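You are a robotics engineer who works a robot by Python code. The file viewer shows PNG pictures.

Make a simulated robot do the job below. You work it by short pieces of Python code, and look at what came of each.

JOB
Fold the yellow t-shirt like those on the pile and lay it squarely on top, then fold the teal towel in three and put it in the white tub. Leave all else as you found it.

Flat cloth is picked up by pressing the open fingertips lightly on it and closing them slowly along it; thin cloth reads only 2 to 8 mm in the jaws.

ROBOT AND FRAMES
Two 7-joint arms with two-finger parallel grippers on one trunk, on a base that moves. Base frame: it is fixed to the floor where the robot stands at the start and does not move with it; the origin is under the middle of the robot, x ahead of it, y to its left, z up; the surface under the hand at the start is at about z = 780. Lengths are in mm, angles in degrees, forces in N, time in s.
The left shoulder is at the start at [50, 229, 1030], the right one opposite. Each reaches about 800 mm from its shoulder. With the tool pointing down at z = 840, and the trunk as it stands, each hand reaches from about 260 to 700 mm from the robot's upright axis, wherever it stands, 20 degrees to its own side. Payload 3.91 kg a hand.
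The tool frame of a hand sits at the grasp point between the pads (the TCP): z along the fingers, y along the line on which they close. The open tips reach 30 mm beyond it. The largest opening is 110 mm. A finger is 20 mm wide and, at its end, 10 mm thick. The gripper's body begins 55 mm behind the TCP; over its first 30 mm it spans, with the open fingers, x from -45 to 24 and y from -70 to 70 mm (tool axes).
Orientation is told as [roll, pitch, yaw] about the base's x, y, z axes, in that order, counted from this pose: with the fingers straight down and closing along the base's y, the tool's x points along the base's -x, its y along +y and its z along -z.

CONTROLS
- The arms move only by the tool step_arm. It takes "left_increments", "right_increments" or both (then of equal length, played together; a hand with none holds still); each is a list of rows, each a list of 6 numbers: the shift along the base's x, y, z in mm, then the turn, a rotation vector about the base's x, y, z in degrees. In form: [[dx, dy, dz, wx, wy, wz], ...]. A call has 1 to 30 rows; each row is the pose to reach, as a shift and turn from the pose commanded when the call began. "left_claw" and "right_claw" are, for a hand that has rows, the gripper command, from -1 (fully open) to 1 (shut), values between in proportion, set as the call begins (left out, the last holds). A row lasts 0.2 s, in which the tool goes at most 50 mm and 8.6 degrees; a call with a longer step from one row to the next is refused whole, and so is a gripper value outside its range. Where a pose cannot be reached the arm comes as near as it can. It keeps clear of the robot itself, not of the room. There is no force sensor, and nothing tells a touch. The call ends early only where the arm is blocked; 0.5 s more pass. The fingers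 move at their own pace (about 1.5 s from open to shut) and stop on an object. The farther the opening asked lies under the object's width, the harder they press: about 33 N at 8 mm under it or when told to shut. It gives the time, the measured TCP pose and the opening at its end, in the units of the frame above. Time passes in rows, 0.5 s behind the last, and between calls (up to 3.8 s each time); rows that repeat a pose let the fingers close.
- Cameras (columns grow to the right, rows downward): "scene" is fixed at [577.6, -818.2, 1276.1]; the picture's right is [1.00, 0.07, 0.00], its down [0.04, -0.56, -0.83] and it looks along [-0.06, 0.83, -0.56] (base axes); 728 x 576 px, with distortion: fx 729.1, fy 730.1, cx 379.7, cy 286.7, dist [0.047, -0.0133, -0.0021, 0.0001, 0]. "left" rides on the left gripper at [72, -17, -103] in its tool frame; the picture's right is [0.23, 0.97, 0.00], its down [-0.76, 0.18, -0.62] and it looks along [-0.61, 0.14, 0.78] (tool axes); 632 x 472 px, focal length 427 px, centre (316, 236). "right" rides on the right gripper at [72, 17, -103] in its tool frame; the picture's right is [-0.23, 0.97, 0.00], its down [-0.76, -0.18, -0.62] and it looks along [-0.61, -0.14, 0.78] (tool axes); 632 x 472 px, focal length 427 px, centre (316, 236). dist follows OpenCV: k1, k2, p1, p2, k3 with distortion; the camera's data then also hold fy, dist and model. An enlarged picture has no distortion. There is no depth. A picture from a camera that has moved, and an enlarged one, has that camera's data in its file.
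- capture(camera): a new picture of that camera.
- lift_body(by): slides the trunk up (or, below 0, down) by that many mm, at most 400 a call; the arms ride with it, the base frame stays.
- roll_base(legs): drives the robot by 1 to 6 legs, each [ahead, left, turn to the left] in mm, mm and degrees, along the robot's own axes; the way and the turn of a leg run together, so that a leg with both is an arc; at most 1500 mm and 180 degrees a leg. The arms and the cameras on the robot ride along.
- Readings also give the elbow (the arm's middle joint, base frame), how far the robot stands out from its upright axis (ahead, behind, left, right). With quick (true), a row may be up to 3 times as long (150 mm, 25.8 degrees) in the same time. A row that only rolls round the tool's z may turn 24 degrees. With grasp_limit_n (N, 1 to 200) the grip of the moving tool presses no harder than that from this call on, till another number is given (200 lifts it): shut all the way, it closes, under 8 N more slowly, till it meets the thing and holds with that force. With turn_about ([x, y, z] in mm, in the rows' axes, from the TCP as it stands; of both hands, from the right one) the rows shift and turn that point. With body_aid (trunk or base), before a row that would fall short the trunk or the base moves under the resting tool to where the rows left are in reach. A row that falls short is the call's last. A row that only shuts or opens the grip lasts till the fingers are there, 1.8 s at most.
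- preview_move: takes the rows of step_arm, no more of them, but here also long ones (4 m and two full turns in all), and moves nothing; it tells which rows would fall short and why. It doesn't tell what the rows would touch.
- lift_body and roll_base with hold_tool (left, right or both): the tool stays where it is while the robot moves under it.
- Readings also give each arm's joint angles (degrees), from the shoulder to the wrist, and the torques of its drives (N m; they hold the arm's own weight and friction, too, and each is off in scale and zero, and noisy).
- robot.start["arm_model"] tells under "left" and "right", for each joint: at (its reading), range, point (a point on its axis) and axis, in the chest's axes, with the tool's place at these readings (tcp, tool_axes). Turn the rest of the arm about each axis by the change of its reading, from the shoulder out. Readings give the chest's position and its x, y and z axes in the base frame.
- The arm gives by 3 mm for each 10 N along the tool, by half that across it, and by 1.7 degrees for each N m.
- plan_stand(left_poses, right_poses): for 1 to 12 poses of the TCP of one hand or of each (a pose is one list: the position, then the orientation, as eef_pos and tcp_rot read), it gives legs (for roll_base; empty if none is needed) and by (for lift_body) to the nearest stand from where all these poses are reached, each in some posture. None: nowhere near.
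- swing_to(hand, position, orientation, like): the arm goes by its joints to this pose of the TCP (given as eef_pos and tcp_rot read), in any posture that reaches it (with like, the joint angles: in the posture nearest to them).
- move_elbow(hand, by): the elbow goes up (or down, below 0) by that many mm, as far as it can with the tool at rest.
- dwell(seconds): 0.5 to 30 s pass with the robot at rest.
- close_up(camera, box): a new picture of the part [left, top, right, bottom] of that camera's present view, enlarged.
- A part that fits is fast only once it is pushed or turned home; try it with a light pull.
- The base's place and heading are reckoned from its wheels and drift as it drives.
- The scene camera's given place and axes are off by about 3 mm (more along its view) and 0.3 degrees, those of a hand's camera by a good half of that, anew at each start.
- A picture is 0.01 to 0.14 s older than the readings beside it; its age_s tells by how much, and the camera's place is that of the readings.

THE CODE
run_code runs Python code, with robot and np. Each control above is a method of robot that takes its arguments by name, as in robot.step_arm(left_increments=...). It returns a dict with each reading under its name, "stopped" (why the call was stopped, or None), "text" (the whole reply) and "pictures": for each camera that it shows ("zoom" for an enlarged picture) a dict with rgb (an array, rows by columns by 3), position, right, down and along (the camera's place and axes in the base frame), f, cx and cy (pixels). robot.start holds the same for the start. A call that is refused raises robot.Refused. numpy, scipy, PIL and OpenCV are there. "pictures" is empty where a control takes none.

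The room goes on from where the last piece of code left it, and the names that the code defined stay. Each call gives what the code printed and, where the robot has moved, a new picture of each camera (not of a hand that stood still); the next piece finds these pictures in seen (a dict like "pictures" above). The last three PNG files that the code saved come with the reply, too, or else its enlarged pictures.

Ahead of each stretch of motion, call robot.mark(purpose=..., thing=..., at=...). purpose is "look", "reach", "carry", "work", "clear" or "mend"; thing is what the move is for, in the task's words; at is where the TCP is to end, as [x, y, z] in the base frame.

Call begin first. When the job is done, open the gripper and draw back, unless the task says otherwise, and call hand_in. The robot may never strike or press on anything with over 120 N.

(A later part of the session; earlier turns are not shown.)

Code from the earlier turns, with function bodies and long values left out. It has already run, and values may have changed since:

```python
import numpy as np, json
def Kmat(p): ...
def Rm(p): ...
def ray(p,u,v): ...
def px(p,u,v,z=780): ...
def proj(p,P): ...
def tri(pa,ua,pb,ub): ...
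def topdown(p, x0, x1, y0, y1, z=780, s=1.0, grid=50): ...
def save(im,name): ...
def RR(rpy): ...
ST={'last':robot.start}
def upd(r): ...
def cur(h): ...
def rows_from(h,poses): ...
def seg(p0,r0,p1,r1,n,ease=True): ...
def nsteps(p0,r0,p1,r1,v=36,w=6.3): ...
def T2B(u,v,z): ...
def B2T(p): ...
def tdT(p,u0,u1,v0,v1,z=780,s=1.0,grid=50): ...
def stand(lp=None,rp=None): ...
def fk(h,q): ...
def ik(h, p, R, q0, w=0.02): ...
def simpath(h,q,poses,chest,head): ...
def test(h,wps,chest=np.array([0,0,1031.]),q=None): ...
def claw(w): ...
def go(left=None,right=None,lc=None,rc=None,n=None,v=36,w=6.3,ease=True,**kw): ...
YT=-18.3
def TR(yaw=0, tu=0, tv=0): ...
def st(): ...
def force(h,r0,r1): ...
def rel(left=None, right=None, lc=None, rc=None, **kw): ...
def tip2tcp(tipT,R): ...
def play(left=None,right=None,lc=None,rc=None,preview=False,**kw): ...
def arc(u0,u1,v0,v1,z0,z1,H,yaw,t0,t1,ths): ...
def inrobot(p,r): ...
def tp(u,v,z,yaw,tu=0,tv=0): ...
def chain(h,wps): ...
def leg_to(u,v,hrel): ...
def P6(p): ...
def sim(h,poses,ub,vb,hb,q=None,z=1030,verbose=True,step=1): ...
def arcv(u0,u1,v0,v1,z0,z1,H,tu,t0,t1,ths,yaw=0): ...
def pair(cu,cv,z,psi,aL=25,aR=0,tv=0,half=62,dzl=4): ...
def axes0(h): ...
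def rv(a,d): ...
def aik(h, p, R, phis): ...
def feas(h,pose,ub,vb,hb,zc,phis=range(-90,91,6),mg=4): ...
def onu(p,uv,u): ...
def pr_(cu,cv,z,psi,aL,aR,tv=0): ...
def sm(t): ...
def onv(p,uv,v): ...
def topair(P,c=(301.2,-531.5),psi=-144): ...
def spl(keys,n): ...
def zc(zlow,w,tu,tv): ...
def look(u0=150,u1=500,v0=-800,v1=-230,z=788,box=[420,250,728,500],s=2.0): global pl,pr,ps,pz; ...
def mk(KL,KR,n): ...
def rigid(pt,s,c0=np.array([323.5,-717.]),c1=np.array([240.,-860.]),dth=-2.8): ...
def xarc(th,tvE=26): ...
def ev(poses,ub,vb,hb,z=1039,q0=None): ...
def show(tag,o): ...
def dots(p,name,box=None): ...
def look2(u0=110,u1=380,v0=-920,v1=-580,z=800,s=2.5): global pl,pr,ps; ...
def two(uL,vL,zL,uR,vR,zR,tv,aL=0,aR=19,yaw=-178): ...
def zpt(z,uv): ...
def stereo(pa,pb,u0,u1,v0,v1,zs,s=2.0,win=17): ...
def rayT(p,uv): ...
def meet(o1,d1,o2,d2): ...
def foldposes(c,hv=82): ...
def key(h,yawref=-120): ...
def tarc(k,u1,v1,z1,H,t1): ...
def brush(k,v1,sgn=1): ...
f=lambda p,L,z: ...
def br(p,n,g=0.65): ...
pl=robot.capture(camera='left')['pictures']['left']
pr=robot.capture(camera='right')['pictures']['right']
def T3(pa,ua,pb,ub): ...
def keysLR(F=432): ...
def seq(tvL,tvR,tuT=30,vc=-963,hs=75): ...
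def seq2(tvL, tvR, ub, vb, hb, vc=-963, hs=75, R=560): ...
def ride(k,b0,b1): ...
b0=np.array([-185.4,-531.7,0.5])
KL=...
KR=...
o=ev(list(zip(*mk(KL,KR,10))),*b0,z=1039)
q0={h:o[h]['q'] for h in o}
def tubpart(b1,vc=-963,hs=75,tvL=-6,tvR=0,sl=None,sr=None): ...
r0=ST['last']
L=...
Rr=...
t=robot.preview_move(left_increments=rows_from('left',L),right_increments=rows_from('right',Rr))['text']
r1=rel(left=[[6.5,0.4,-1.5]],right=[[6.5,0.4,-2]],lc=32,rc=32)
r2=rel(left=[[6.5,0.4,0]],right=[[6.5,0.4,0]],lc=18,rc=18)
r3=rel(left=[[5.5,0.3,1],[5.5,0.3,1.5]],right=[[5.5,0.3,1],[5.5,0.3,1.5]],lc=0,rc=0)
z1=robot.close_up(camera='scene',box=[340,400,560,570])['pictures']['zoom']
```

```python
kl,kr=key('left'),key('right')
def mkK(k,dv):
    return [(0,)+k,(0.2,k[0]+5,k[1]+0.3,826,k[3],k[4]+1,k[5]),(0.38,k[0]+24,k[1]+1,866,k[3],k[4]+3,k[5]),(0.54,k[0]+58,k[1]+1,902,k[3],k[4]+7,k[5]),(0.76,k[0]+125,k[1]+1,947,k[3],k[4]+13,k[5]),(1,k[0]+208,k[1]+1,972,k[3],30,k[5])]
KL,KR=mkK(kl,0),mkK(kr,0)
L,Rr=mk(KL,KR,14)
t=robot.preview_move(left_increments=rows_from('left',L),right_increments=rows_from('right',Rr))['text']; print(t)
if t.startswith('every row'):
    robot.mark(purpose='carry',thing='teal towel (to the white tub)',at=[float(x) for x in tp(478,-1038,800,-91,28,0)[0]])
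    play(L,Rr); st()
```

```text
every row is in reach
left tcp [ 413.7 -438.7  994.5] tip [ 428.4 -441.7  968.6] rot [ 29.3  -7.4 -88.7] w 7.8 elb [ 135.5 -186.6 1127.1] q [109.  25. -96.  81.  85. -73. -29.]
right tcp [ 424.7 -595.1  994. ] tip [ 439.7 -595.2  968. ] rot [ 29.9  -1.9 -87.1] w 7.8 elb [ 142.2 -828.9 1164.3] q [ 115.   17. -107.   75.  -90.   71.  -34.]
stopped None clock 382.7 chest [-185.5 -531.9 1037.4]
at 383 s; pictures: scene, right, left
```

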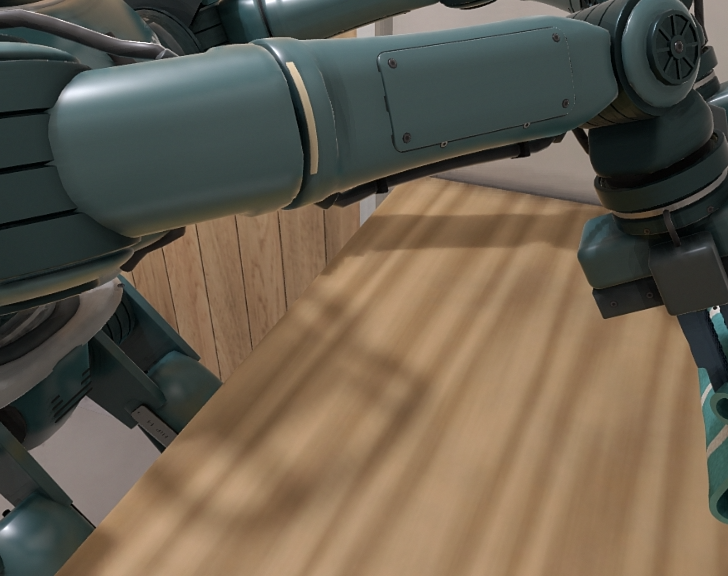

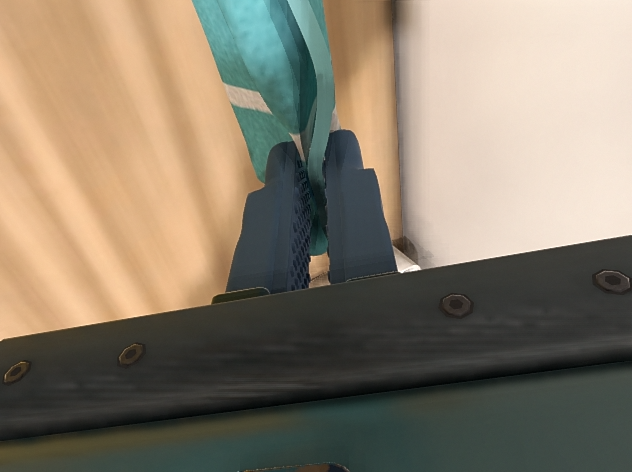

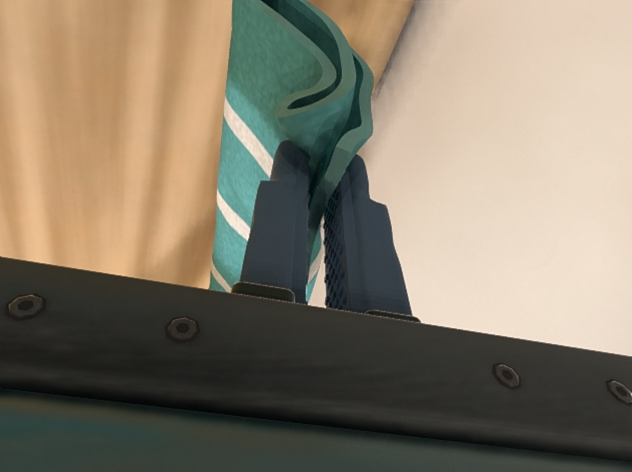

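```python
lg=leg_to(-171,-705,-16); print(lg)
r=upd(robot.roll_base(legs=[lg])); st(); print(r['robot x, y, heading'], r['text'][:300])
look2(330,640,-1150,-780,z=828,s=1.9)
```

```text
[36.34780809669363, -169.79115409796125, -16.599999999999998]
left tcp [ 430.3 -778.5  994.3] tip [ 443.6 -785.6  968.4] rot [  29.4   -7.6 -104.8] w 7.8 elb [ 233.3 -455.3 1127.6] q [109.  25. -96.  82.  85. -73. -29.]
right tcp [ 396.3 -928.8  994.1] tip [ 410.6 -933.2  968.1] rot [  29.9   -2.  -103.5] w 7.7 elb [   57.5 -1071.2  1163.5] q [ 116.   16. -107.   75.  -90.   71.  -34.]
stopped None clock 386.6 chest [-172.8 -698.  1038.1]
[170.6, -373.4, -33.9] clock: 386.6
left_eef_pos: [715.1, -639.2, 994.3]
left_tcp_rot: [29.4, -7.6, -123.1]
left_grip_width: 7.8
left_joint angles: [108.6, 25.4, -95.9, 81.5, 84.8, -73.0, -28.6]
left_joint torques: [14.29, 1.03, 5.29, -0.88, -0.49, 0.18, -0.13]
left_elbow: [629.6, -270.5, 1127.6]
right_eef_pos: [635.6, -7
at 387 s; pictures: scene, right, left, tl.png, tr.png
```

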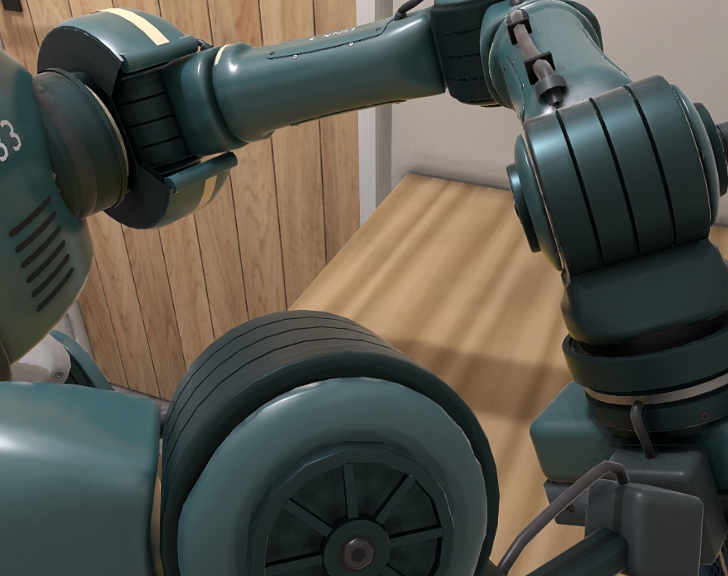

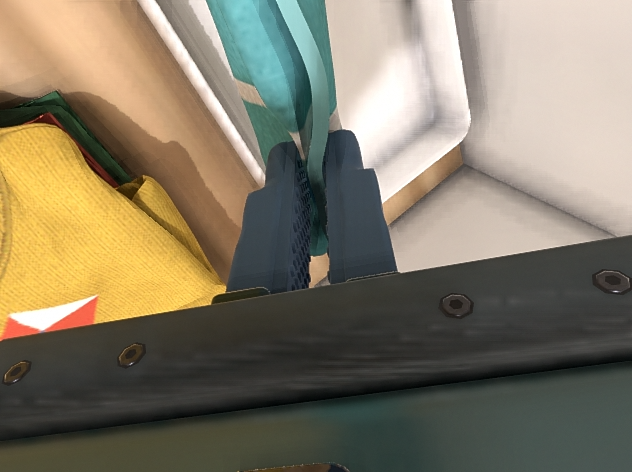

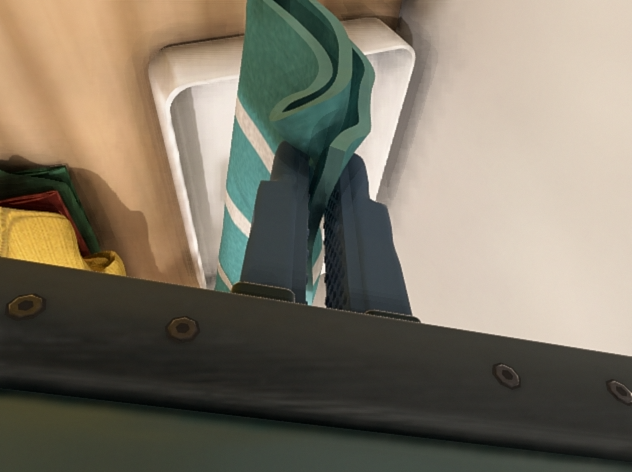

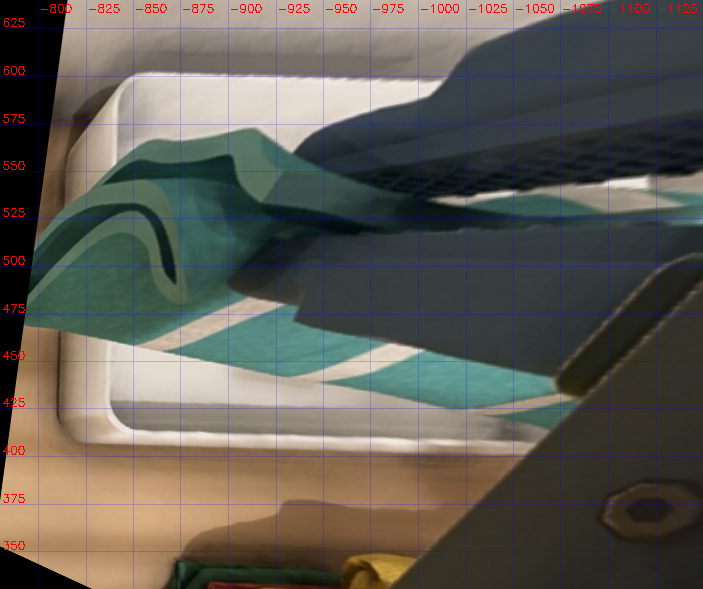

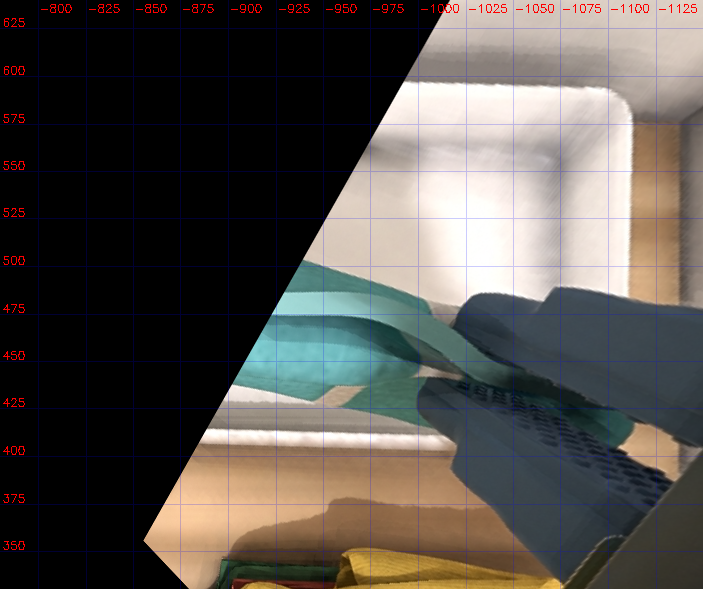

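```python
kl,kr=key('left'),key('right'); print(np.round(kl,1),np.round(kr,1), np.hypot(kl[0]-kr[0],kl[1]-kr[1]))
vL,vR=-895.5,-1047
def both(rows):
    return [tp(u+2.2,vL,z,-91.7,t,-7) for u,z,t in rows],[tp(u-2.2,vR,z,-91.7,t,-1) for u,z,t in rows]
KL=[(0,)+kl,(0.55,505,-850,958,-97,35,-11),(1,552.2,vL,925,-91.7,40,-7)]
KR=[(0,)+kr,(0.55,488,-1000.5,958,-97,35,-5),(1,547.8,vR,925,-91.7,40,-1)]
L,Rr=mk(KL,KR,8)
a=spl(KL,8); b=spl(KR,8); print(np.round(np.linalg.norm(a[:,:3]-b[:,:3],axis=1),1))
down=[(551,905,40),(551,886,40),(545,872,39),(530,864,37),(512,852,35),(497,837,32),(484,818,29),(475,800,26)]
brush=[(473,803,23),(466,807,18),(457,809,13),(451,815,10),(450,850,12),(440,900,15)]
L2,R2=both(down+brush)
print(robot.preview_move(left_increments=rows_from('left',L+L2),right_increments=rows_from('right',Rr+R2))['text'])
ub,vb=B2T(np.r_[ST['last']['robot x, y, heading'][:2],0])[:2]; hb=ST['last']['robot x, y, heading'][2]-YT; print(ub,vb,hb)
show('tub',ev(list(zip(L+L2,Rr+R2)),ub,vb,hb,z=1038))
```

```text
[ 443.6 -785.6  968.4 -102.8   26.7  -14.2] [ 410.6 -933.2  968.1 -103.    28.7   -8.7] 151.299816711286
[151.3 151.4 151.4 151.4 151.5 151.5 151.5 151.6]
every row is in reach
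-170.12844148441104 -697.0731908473351 -15.599999999999998
tub l err 0 j2 -14..21 j4 18..77 j7 -43..-22 elbv -661..-475 | r err 0 j2 7..19 j4 24..72 j7 -87..-38 elbv -1093..-1031
at 387 s; pictures: scene
```

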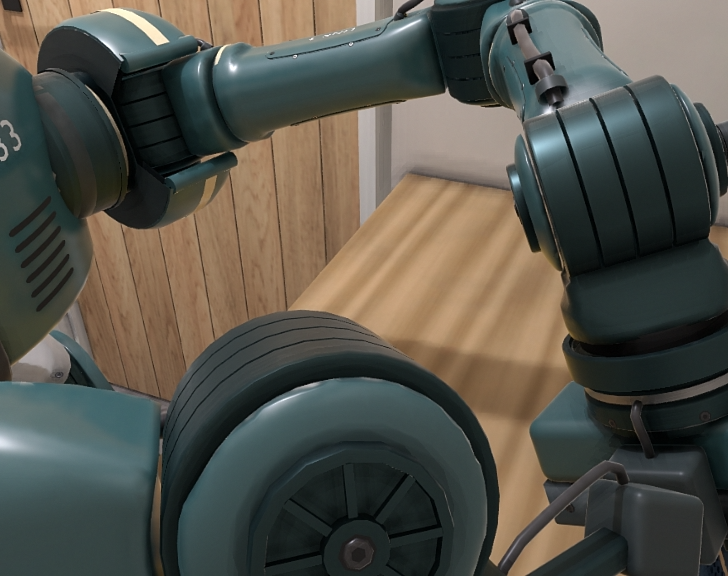

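```python
def both(rows):
    return [tp(u+2.2,vL,z,-91.7,t,-10) for u,z,t in rows],[tp(u-2.2,vR,z,-91.7,t,-2) for u,z,t in rows]
KL=[(0,)+kl,(0.55,505,-850,958,-97,35,-12),(1,552.2,vL,925,-91.7,40,-10)]
KR=[(0,)+kr,(0.55,488,-1000.5,958,-97,35,-5),(1,547.8,vR,925,-91.7,40,-2)]
L,Rr=mk(KL,KR,9)
t=robot.preview_move(left_increments=rows_from('left',L),right_increments=rows_from('right',Rr))['text']; print(t)
if t.startswith('every row'):
    play(L,Rr); st(); look2(330,640,-1150,-780,z=828,s=1.9)
```

```text
every row is in reach
left tcp [ 533.  -892.8  947.2] tip [ 552.1 -897.7  924.6] rot [ 40.4  -8.3 -94.9] w 7.8 elb [ 208.2 -638.4 1072.3] q [ 97.  -9. -97.  26.  74. -60. -34.]
right tcp [  526.4 -1047.5   947.2] tip [  545.5 -1048.5   924.1] rot [ 39.6  -0.6 -92.2] w 7.7 elb [  107.1 -1030.7  1071.6] q [ 97.   6. -98.  24. -84.  54. -85.]
stopped None clock 390.1 chest [-172.1 -698.4 1038.6]
at 390 s; pictures: scene, right, left, tl.png, tr.png
```

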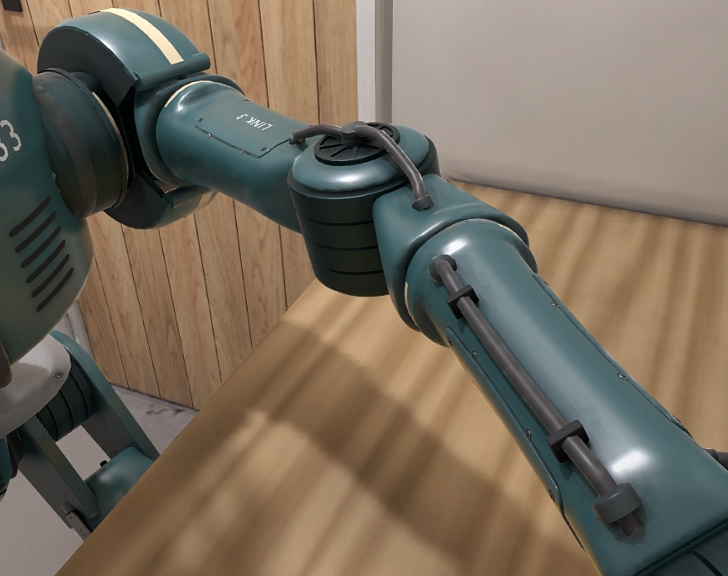

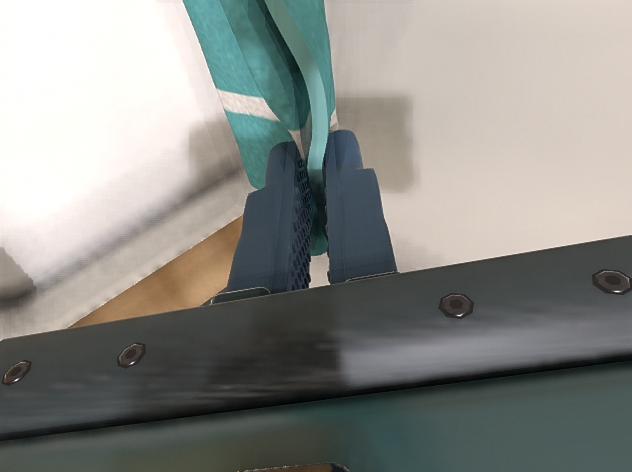

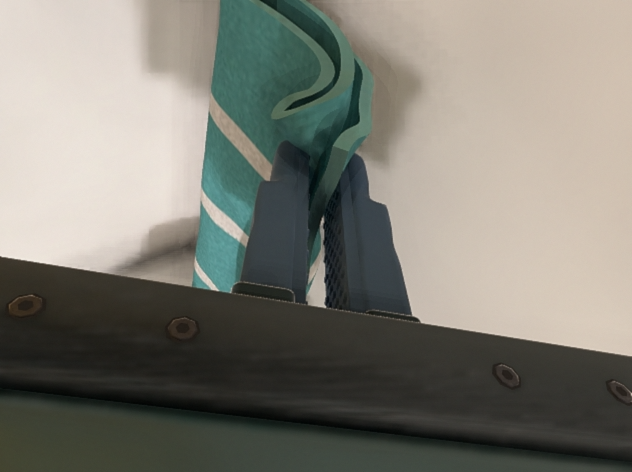

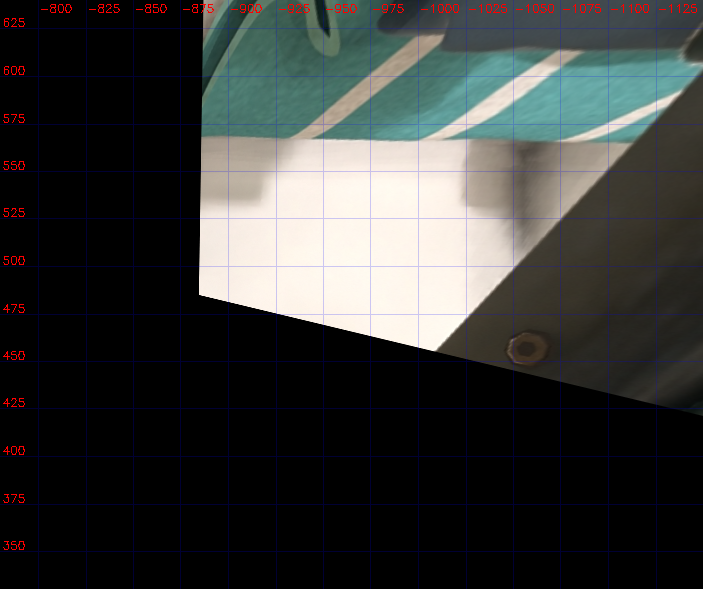

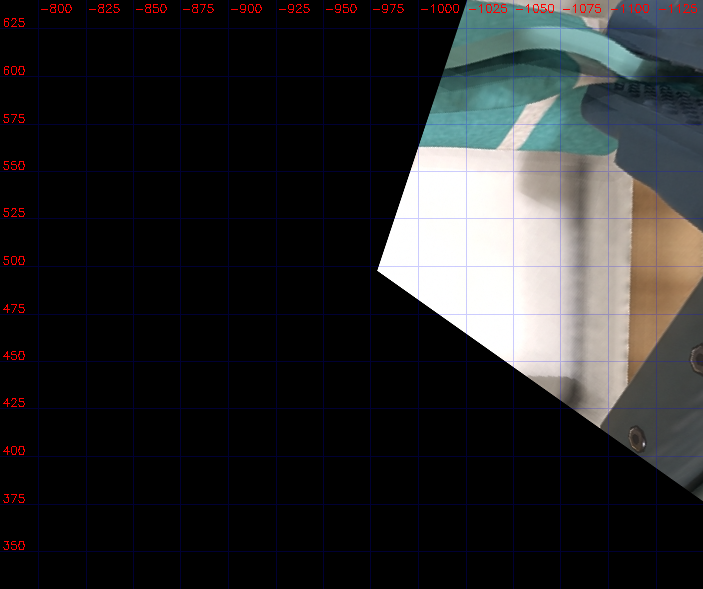

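```python
vL,vR=-891.5,-1043
down=[(549,908,40),(548,890,40),(543,875,39),(530,865,37),(512,853,35),(497,838,32),(484,819,29),(476,802,26)]
L,Rr=both(down)
t=robot.preview_move(left_increments=rows_from('left',L),right_increments=rows_from('right',Rr))['text']; print(t)
if t.startswith('every row'):
    r0=ST['last']
    play(L,Rr); st(); print(force('left',r0,ST['last']),force('right',r0,ST['last'])); look2(380,640,-1150,-800,z=800,s=2.0)
```

```text
every row is in reach
left tcp [ 462.8 -883.2  829. ] tip [ 476.2 -888.1  802.6] rot [ 27.1  -8.6 -93.6] w 7.7 elb [ 232.8 -594.1 1038.1] q [  90.    0. -102.   50.   76.  -62.  -20.]
right tcp [  461.9 -1042.2   828.6] tip [  475.3 -1043.1   801.8] rot [ 26.6  -1.2 -91.6] w 7.8 elb [   83.4 -1083.5  1046. ] q [  92.   17. -105.   48.  -88.   55.  -72.]
stopped None clock 393.1 chest [-172.5 -698.3 1039.1]
[ 3.4 -1.4 -0.9] [-1.7  0.7  2. ]
at 393 s; pictures: scene, right, left, tl.png, tr.png
```

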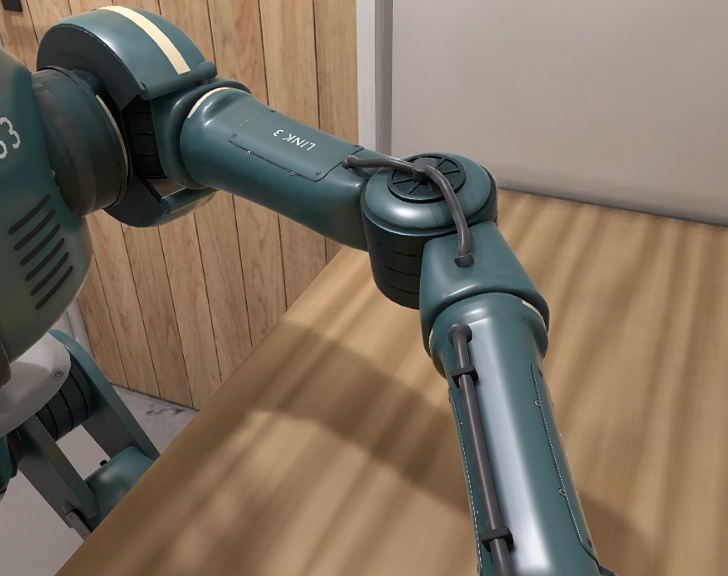

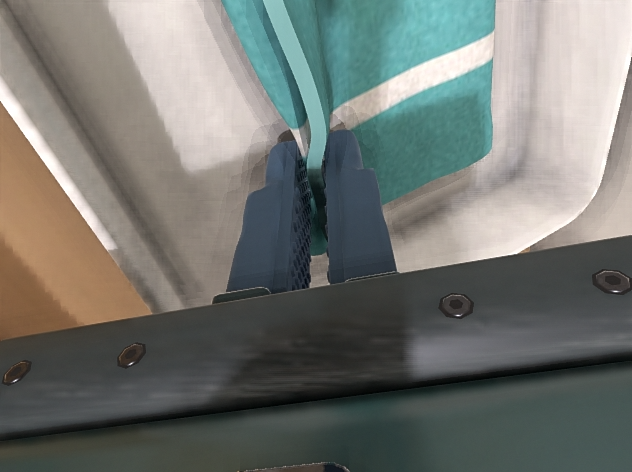

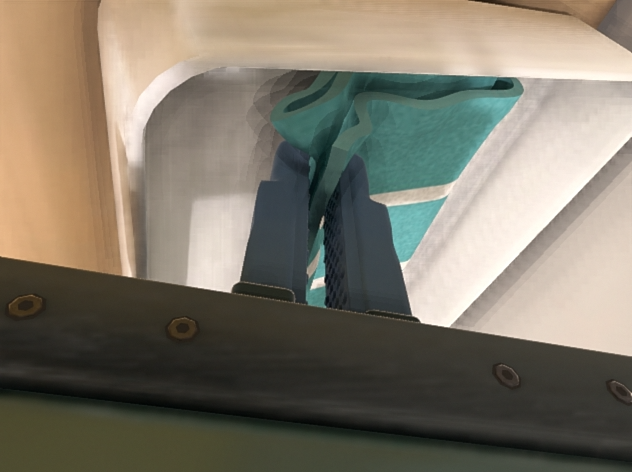

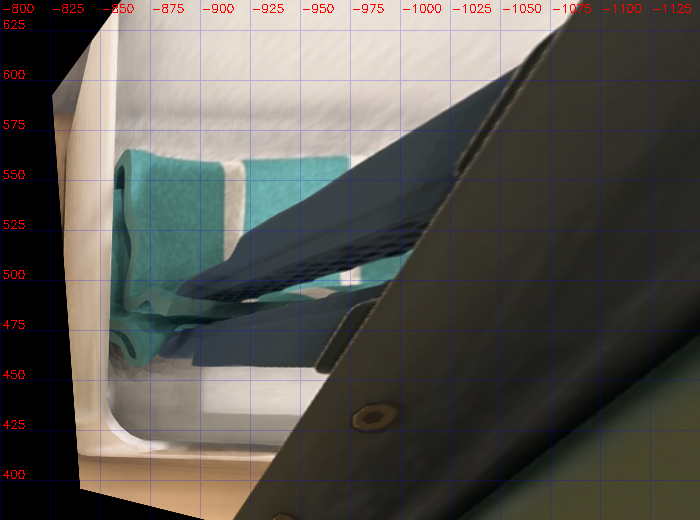

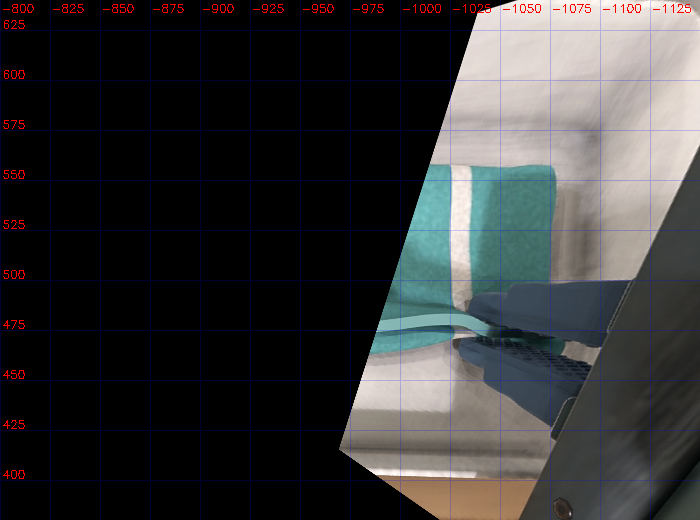

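```python
brush=[(474,802,24),(468,805,19),(459,808,14),(452,812,10),(451,830,10),(452,865,12),(452,905,14),(448,940,15)]
L,Rr=both(brush)
t=robot.preview_move(left_increments=rows_from('left',L),right_increments=rows_from('right',Rr))['text']; print(t)
o=ev(list(zip(L,Rr)),ub,vb,hb,z=1038); show('out',o)
if t.startswith('every row') and o['right']['ev'][0]>-1105:
    robot.mark(purpose='clear',thing='teal towel',at=[float(x) for x in Rr[-1][0]])
    play(L,Rr,lc=26,rc=26); st(); look2(330,640,-1150,-780,z=800,s=1.9)
```

```text
every row is in reach
out l err 0 j2 -7..-2 j4 30..45 j7 -39..-24 elbv -627..-600 | r err 0 j2 6..17 j4 25..46 j7 -85..-73 elbv -1082..-1029
left tcp [ 442.7 -883.5  969.7] tip [ 450.2 -888.7  941.1] rot [ 15.   -9.5 -93.1] w 26.0 elb [ 218.7 -612.4 1100.8] q [102.  -4. -91.  37.  92. -82. -35.]
right tcp [  436.7 -1040.    973.4] tip [  444.5 -1041.1   944.4] rot [ 15.1  -1.7 -91.8] w 25.6 elb [   92.3 -1048.   1110.2] q [ 104.   10. -100.   33.  -80.   83.  -82.]
stopped None clock 395.4 chest [-172.9 -698.9 1037.2]
at 395 s; pictures: scene, right, left, tl.png, tr.png
```

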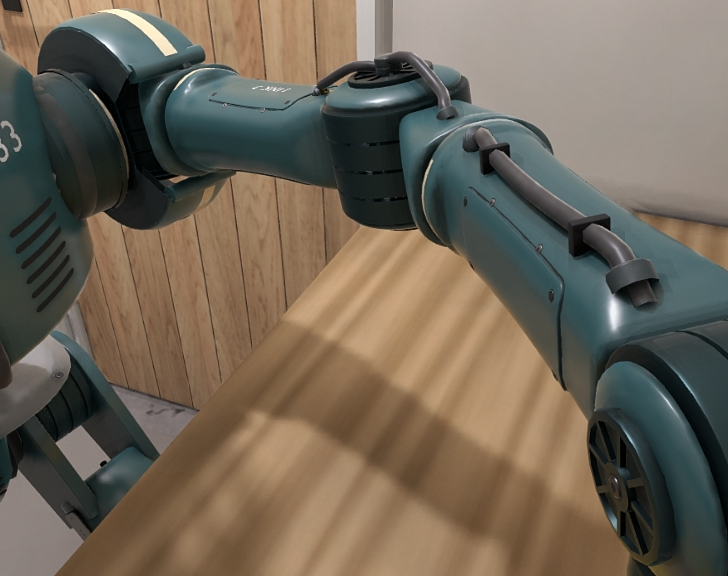

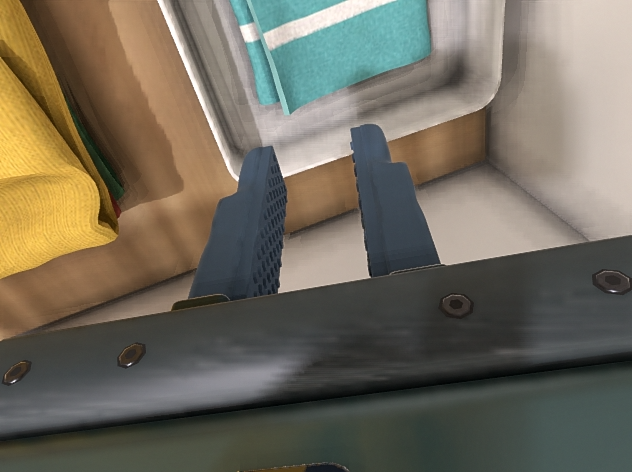

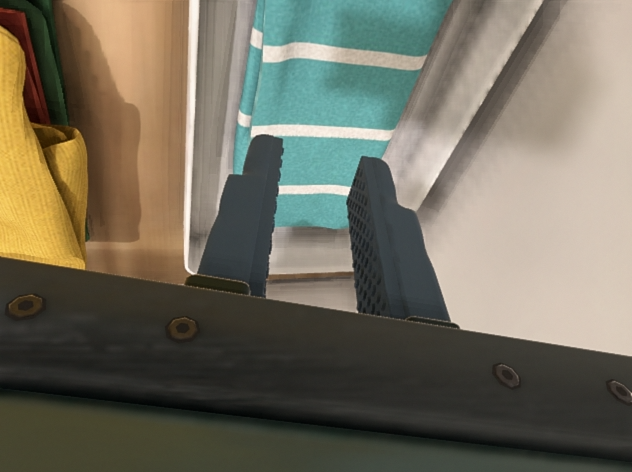

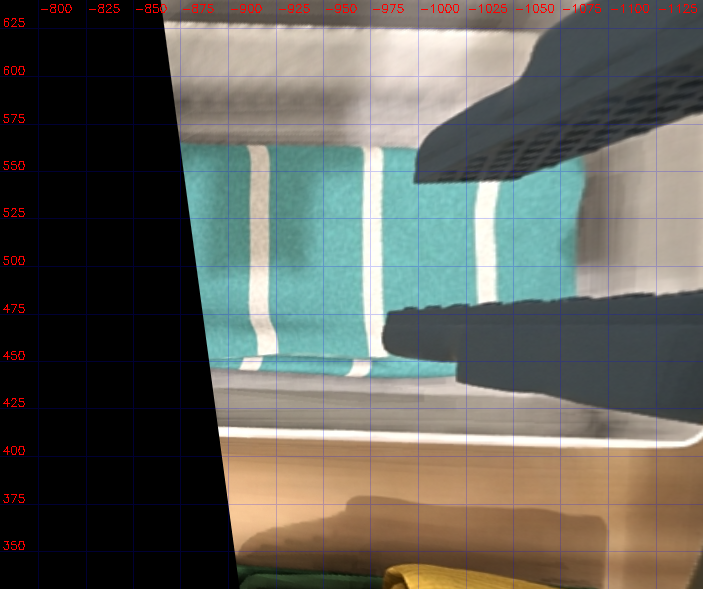

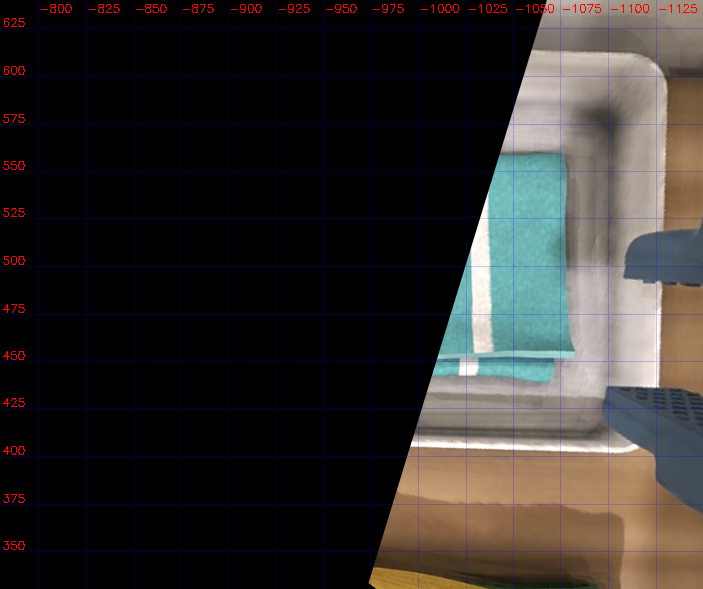

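```python
z1=robot.close_up(camera='right',box=[200,0,460,195])['pictures']['zoom']; br(z1,'z1.png',1.0)
z2=robot.close_up(camera='left',box=[190,0,480,240])['pictures']['zoom']; br(z2,'z2.png',1.0)
print(T3(pr,(267,38),pl,(268,188)))
for nm,p,uv in [('R corner',pr,(289,113)),('R stripe',pr,(268,40)),('L stripe1',pl,(263,54)),('L stripe2',pl,(252,129))]:
    o,d=rayT(p,uv); print(nm,[np.round(o+d*(z-o[2])/d[2]) for z in (800,810,820)])
```

```text
(array([  462.9, -1029.1,   807.3]), np.float64(15.0))
R corner [array([  455., -1082.,   800.]), array([  454., -1077.,   810.]), array([  453., -1073.,   820.])]
R stripe [array([  456., -1034.,   800.]), array([  455., -1031.,   810.]), array([  455., -1029.,   820.])]
L stripe1 [array([ 454., -921.,  800.]), array([ 452., -916.,  810.]), array([ 450., -911.,  820.])]
L stripe2 [array([ 453., -977.,  800.]), array([ 451., -970.,  810.]), array([ 449., -962.,  820.])]
at 395 s; pictures: z1.png, z2.png
```

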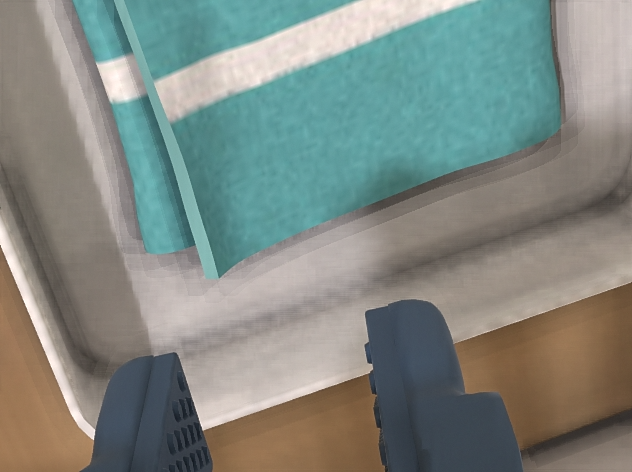

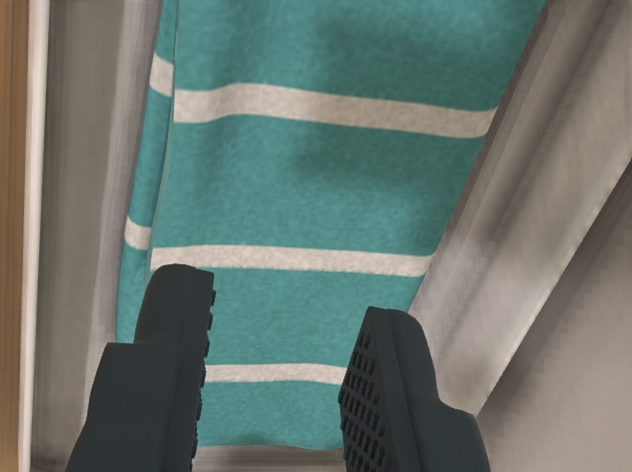

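```python
kl,kr=key('left'),key('right')
KL=[(0,)+kl,(0.5,400,-715,952,-92,12,-12),(1,330,-540,965,-90,8,-8)]
KR=[(0,)+kr,(0.5,405,-900,952,-92,12,-12),(1,335,-780,968,-90,6,-24)]
L,Rr=mk(KL,KR,12)
t=robot.preview_move(left_increments=rows_from('left',L),right_increments=rows_from('right',Rr))['text']; print(t)
o=ev(list(zip(L,Rr)),ub,vb,hb,z=1038); show('out',o)
if t.startswith('every row') and o['right']['ev'][0]>-1100:
    robot.mark(purpose='clear',thing='teal towel and white tub',at=[float(x) for x in Rr[-1][0]])
    play(L,Rr,lc=80,rc=80); st()
```

```text
every row is in reach
out l err 0 j2 5..65 j4 50..109 j7 -30..-24 elbv -567..-266 | r err 0 j2 -16..12 j4 42..54 j7 -75..-44 elbv -1054..-905
left tcp [ 325.5 -541.2  991.8] tip [ 329.7 -545.3  962.4] rot [  8.1  -7.9 -90.5] w 80.2 elb [ 147.  -269.1 1086.5] q [108.  65. -86. 109. 101. -96. -28.]
right tcp [ 335.1 -770.3  991.6] tip [ 338.1 -782.6  964.4] rot [  6.5 -24.  -91.8] w 79.8 elb [  97.7 -901.6 1160.1] q [ 115.  -17. -106.   50.  -78.  103.  -45.]
stopped None clock 398.3 chest [-171.4 -699.3 1038.5]
at 398 s; pictures: scene, right, left
```

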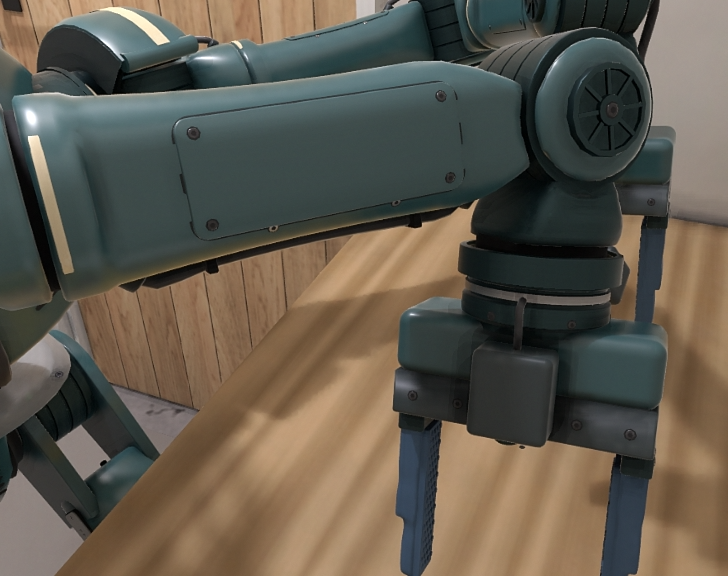

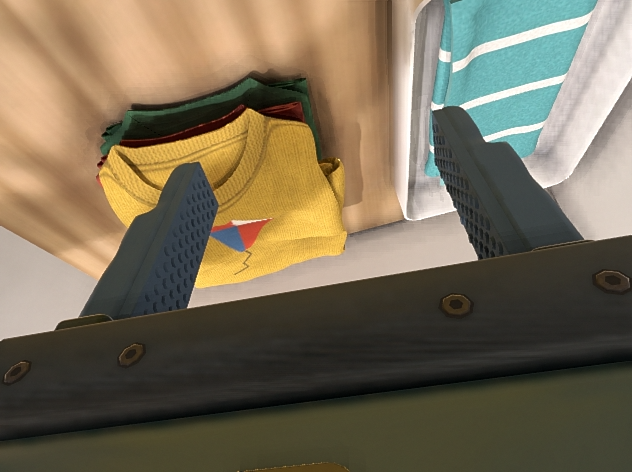

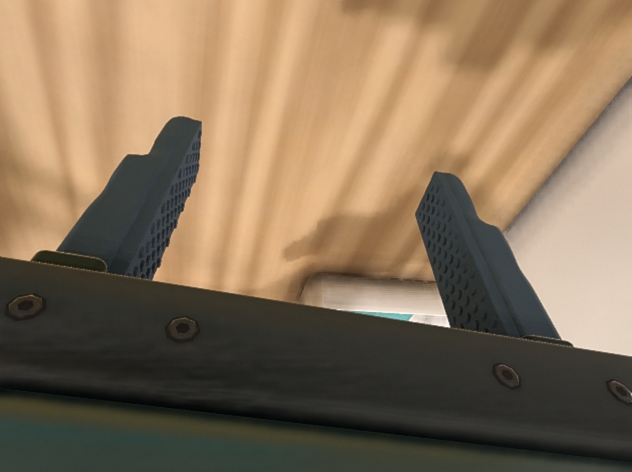

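```python
z1=robot.close_up(camera='right',box=[70,50,390,300])['pictures']['zoom']; br(z1,'z1.png',0.9)
z2=robot.close_up(camera='right',box=[370,0,632,230])['pictures']['zoom']; br(z2,'z2.png',1.0)
pr=robot.capture(camera='right')['pictures']['right']
save(tdT(pr,100,400,-1160,-840,z=850,s=2,grid=25),'tr.png')
```

```text
at 398 s; pictures: z1.png, z2.png, tr.png
```

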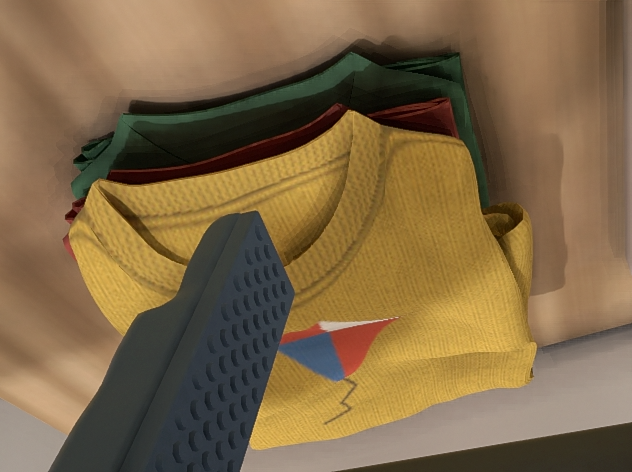

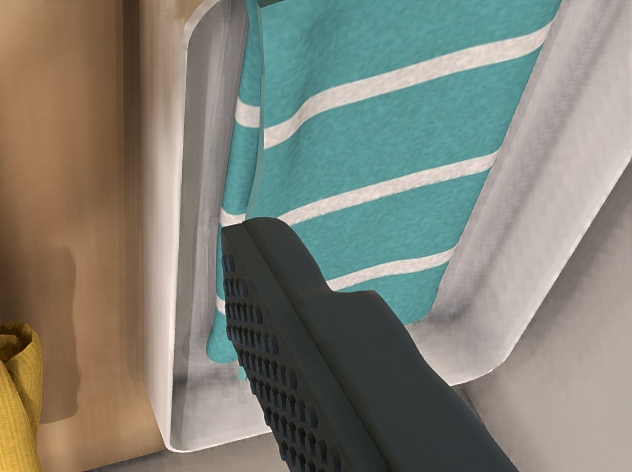

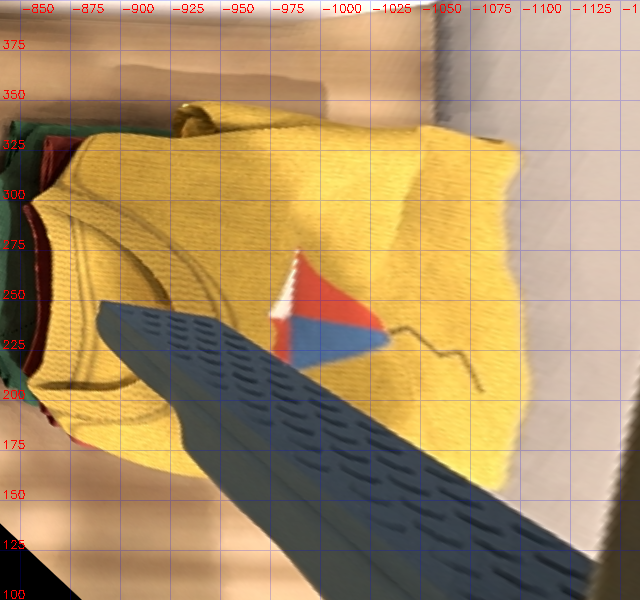

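Request:
hand_in()

```text
Handed in.
```

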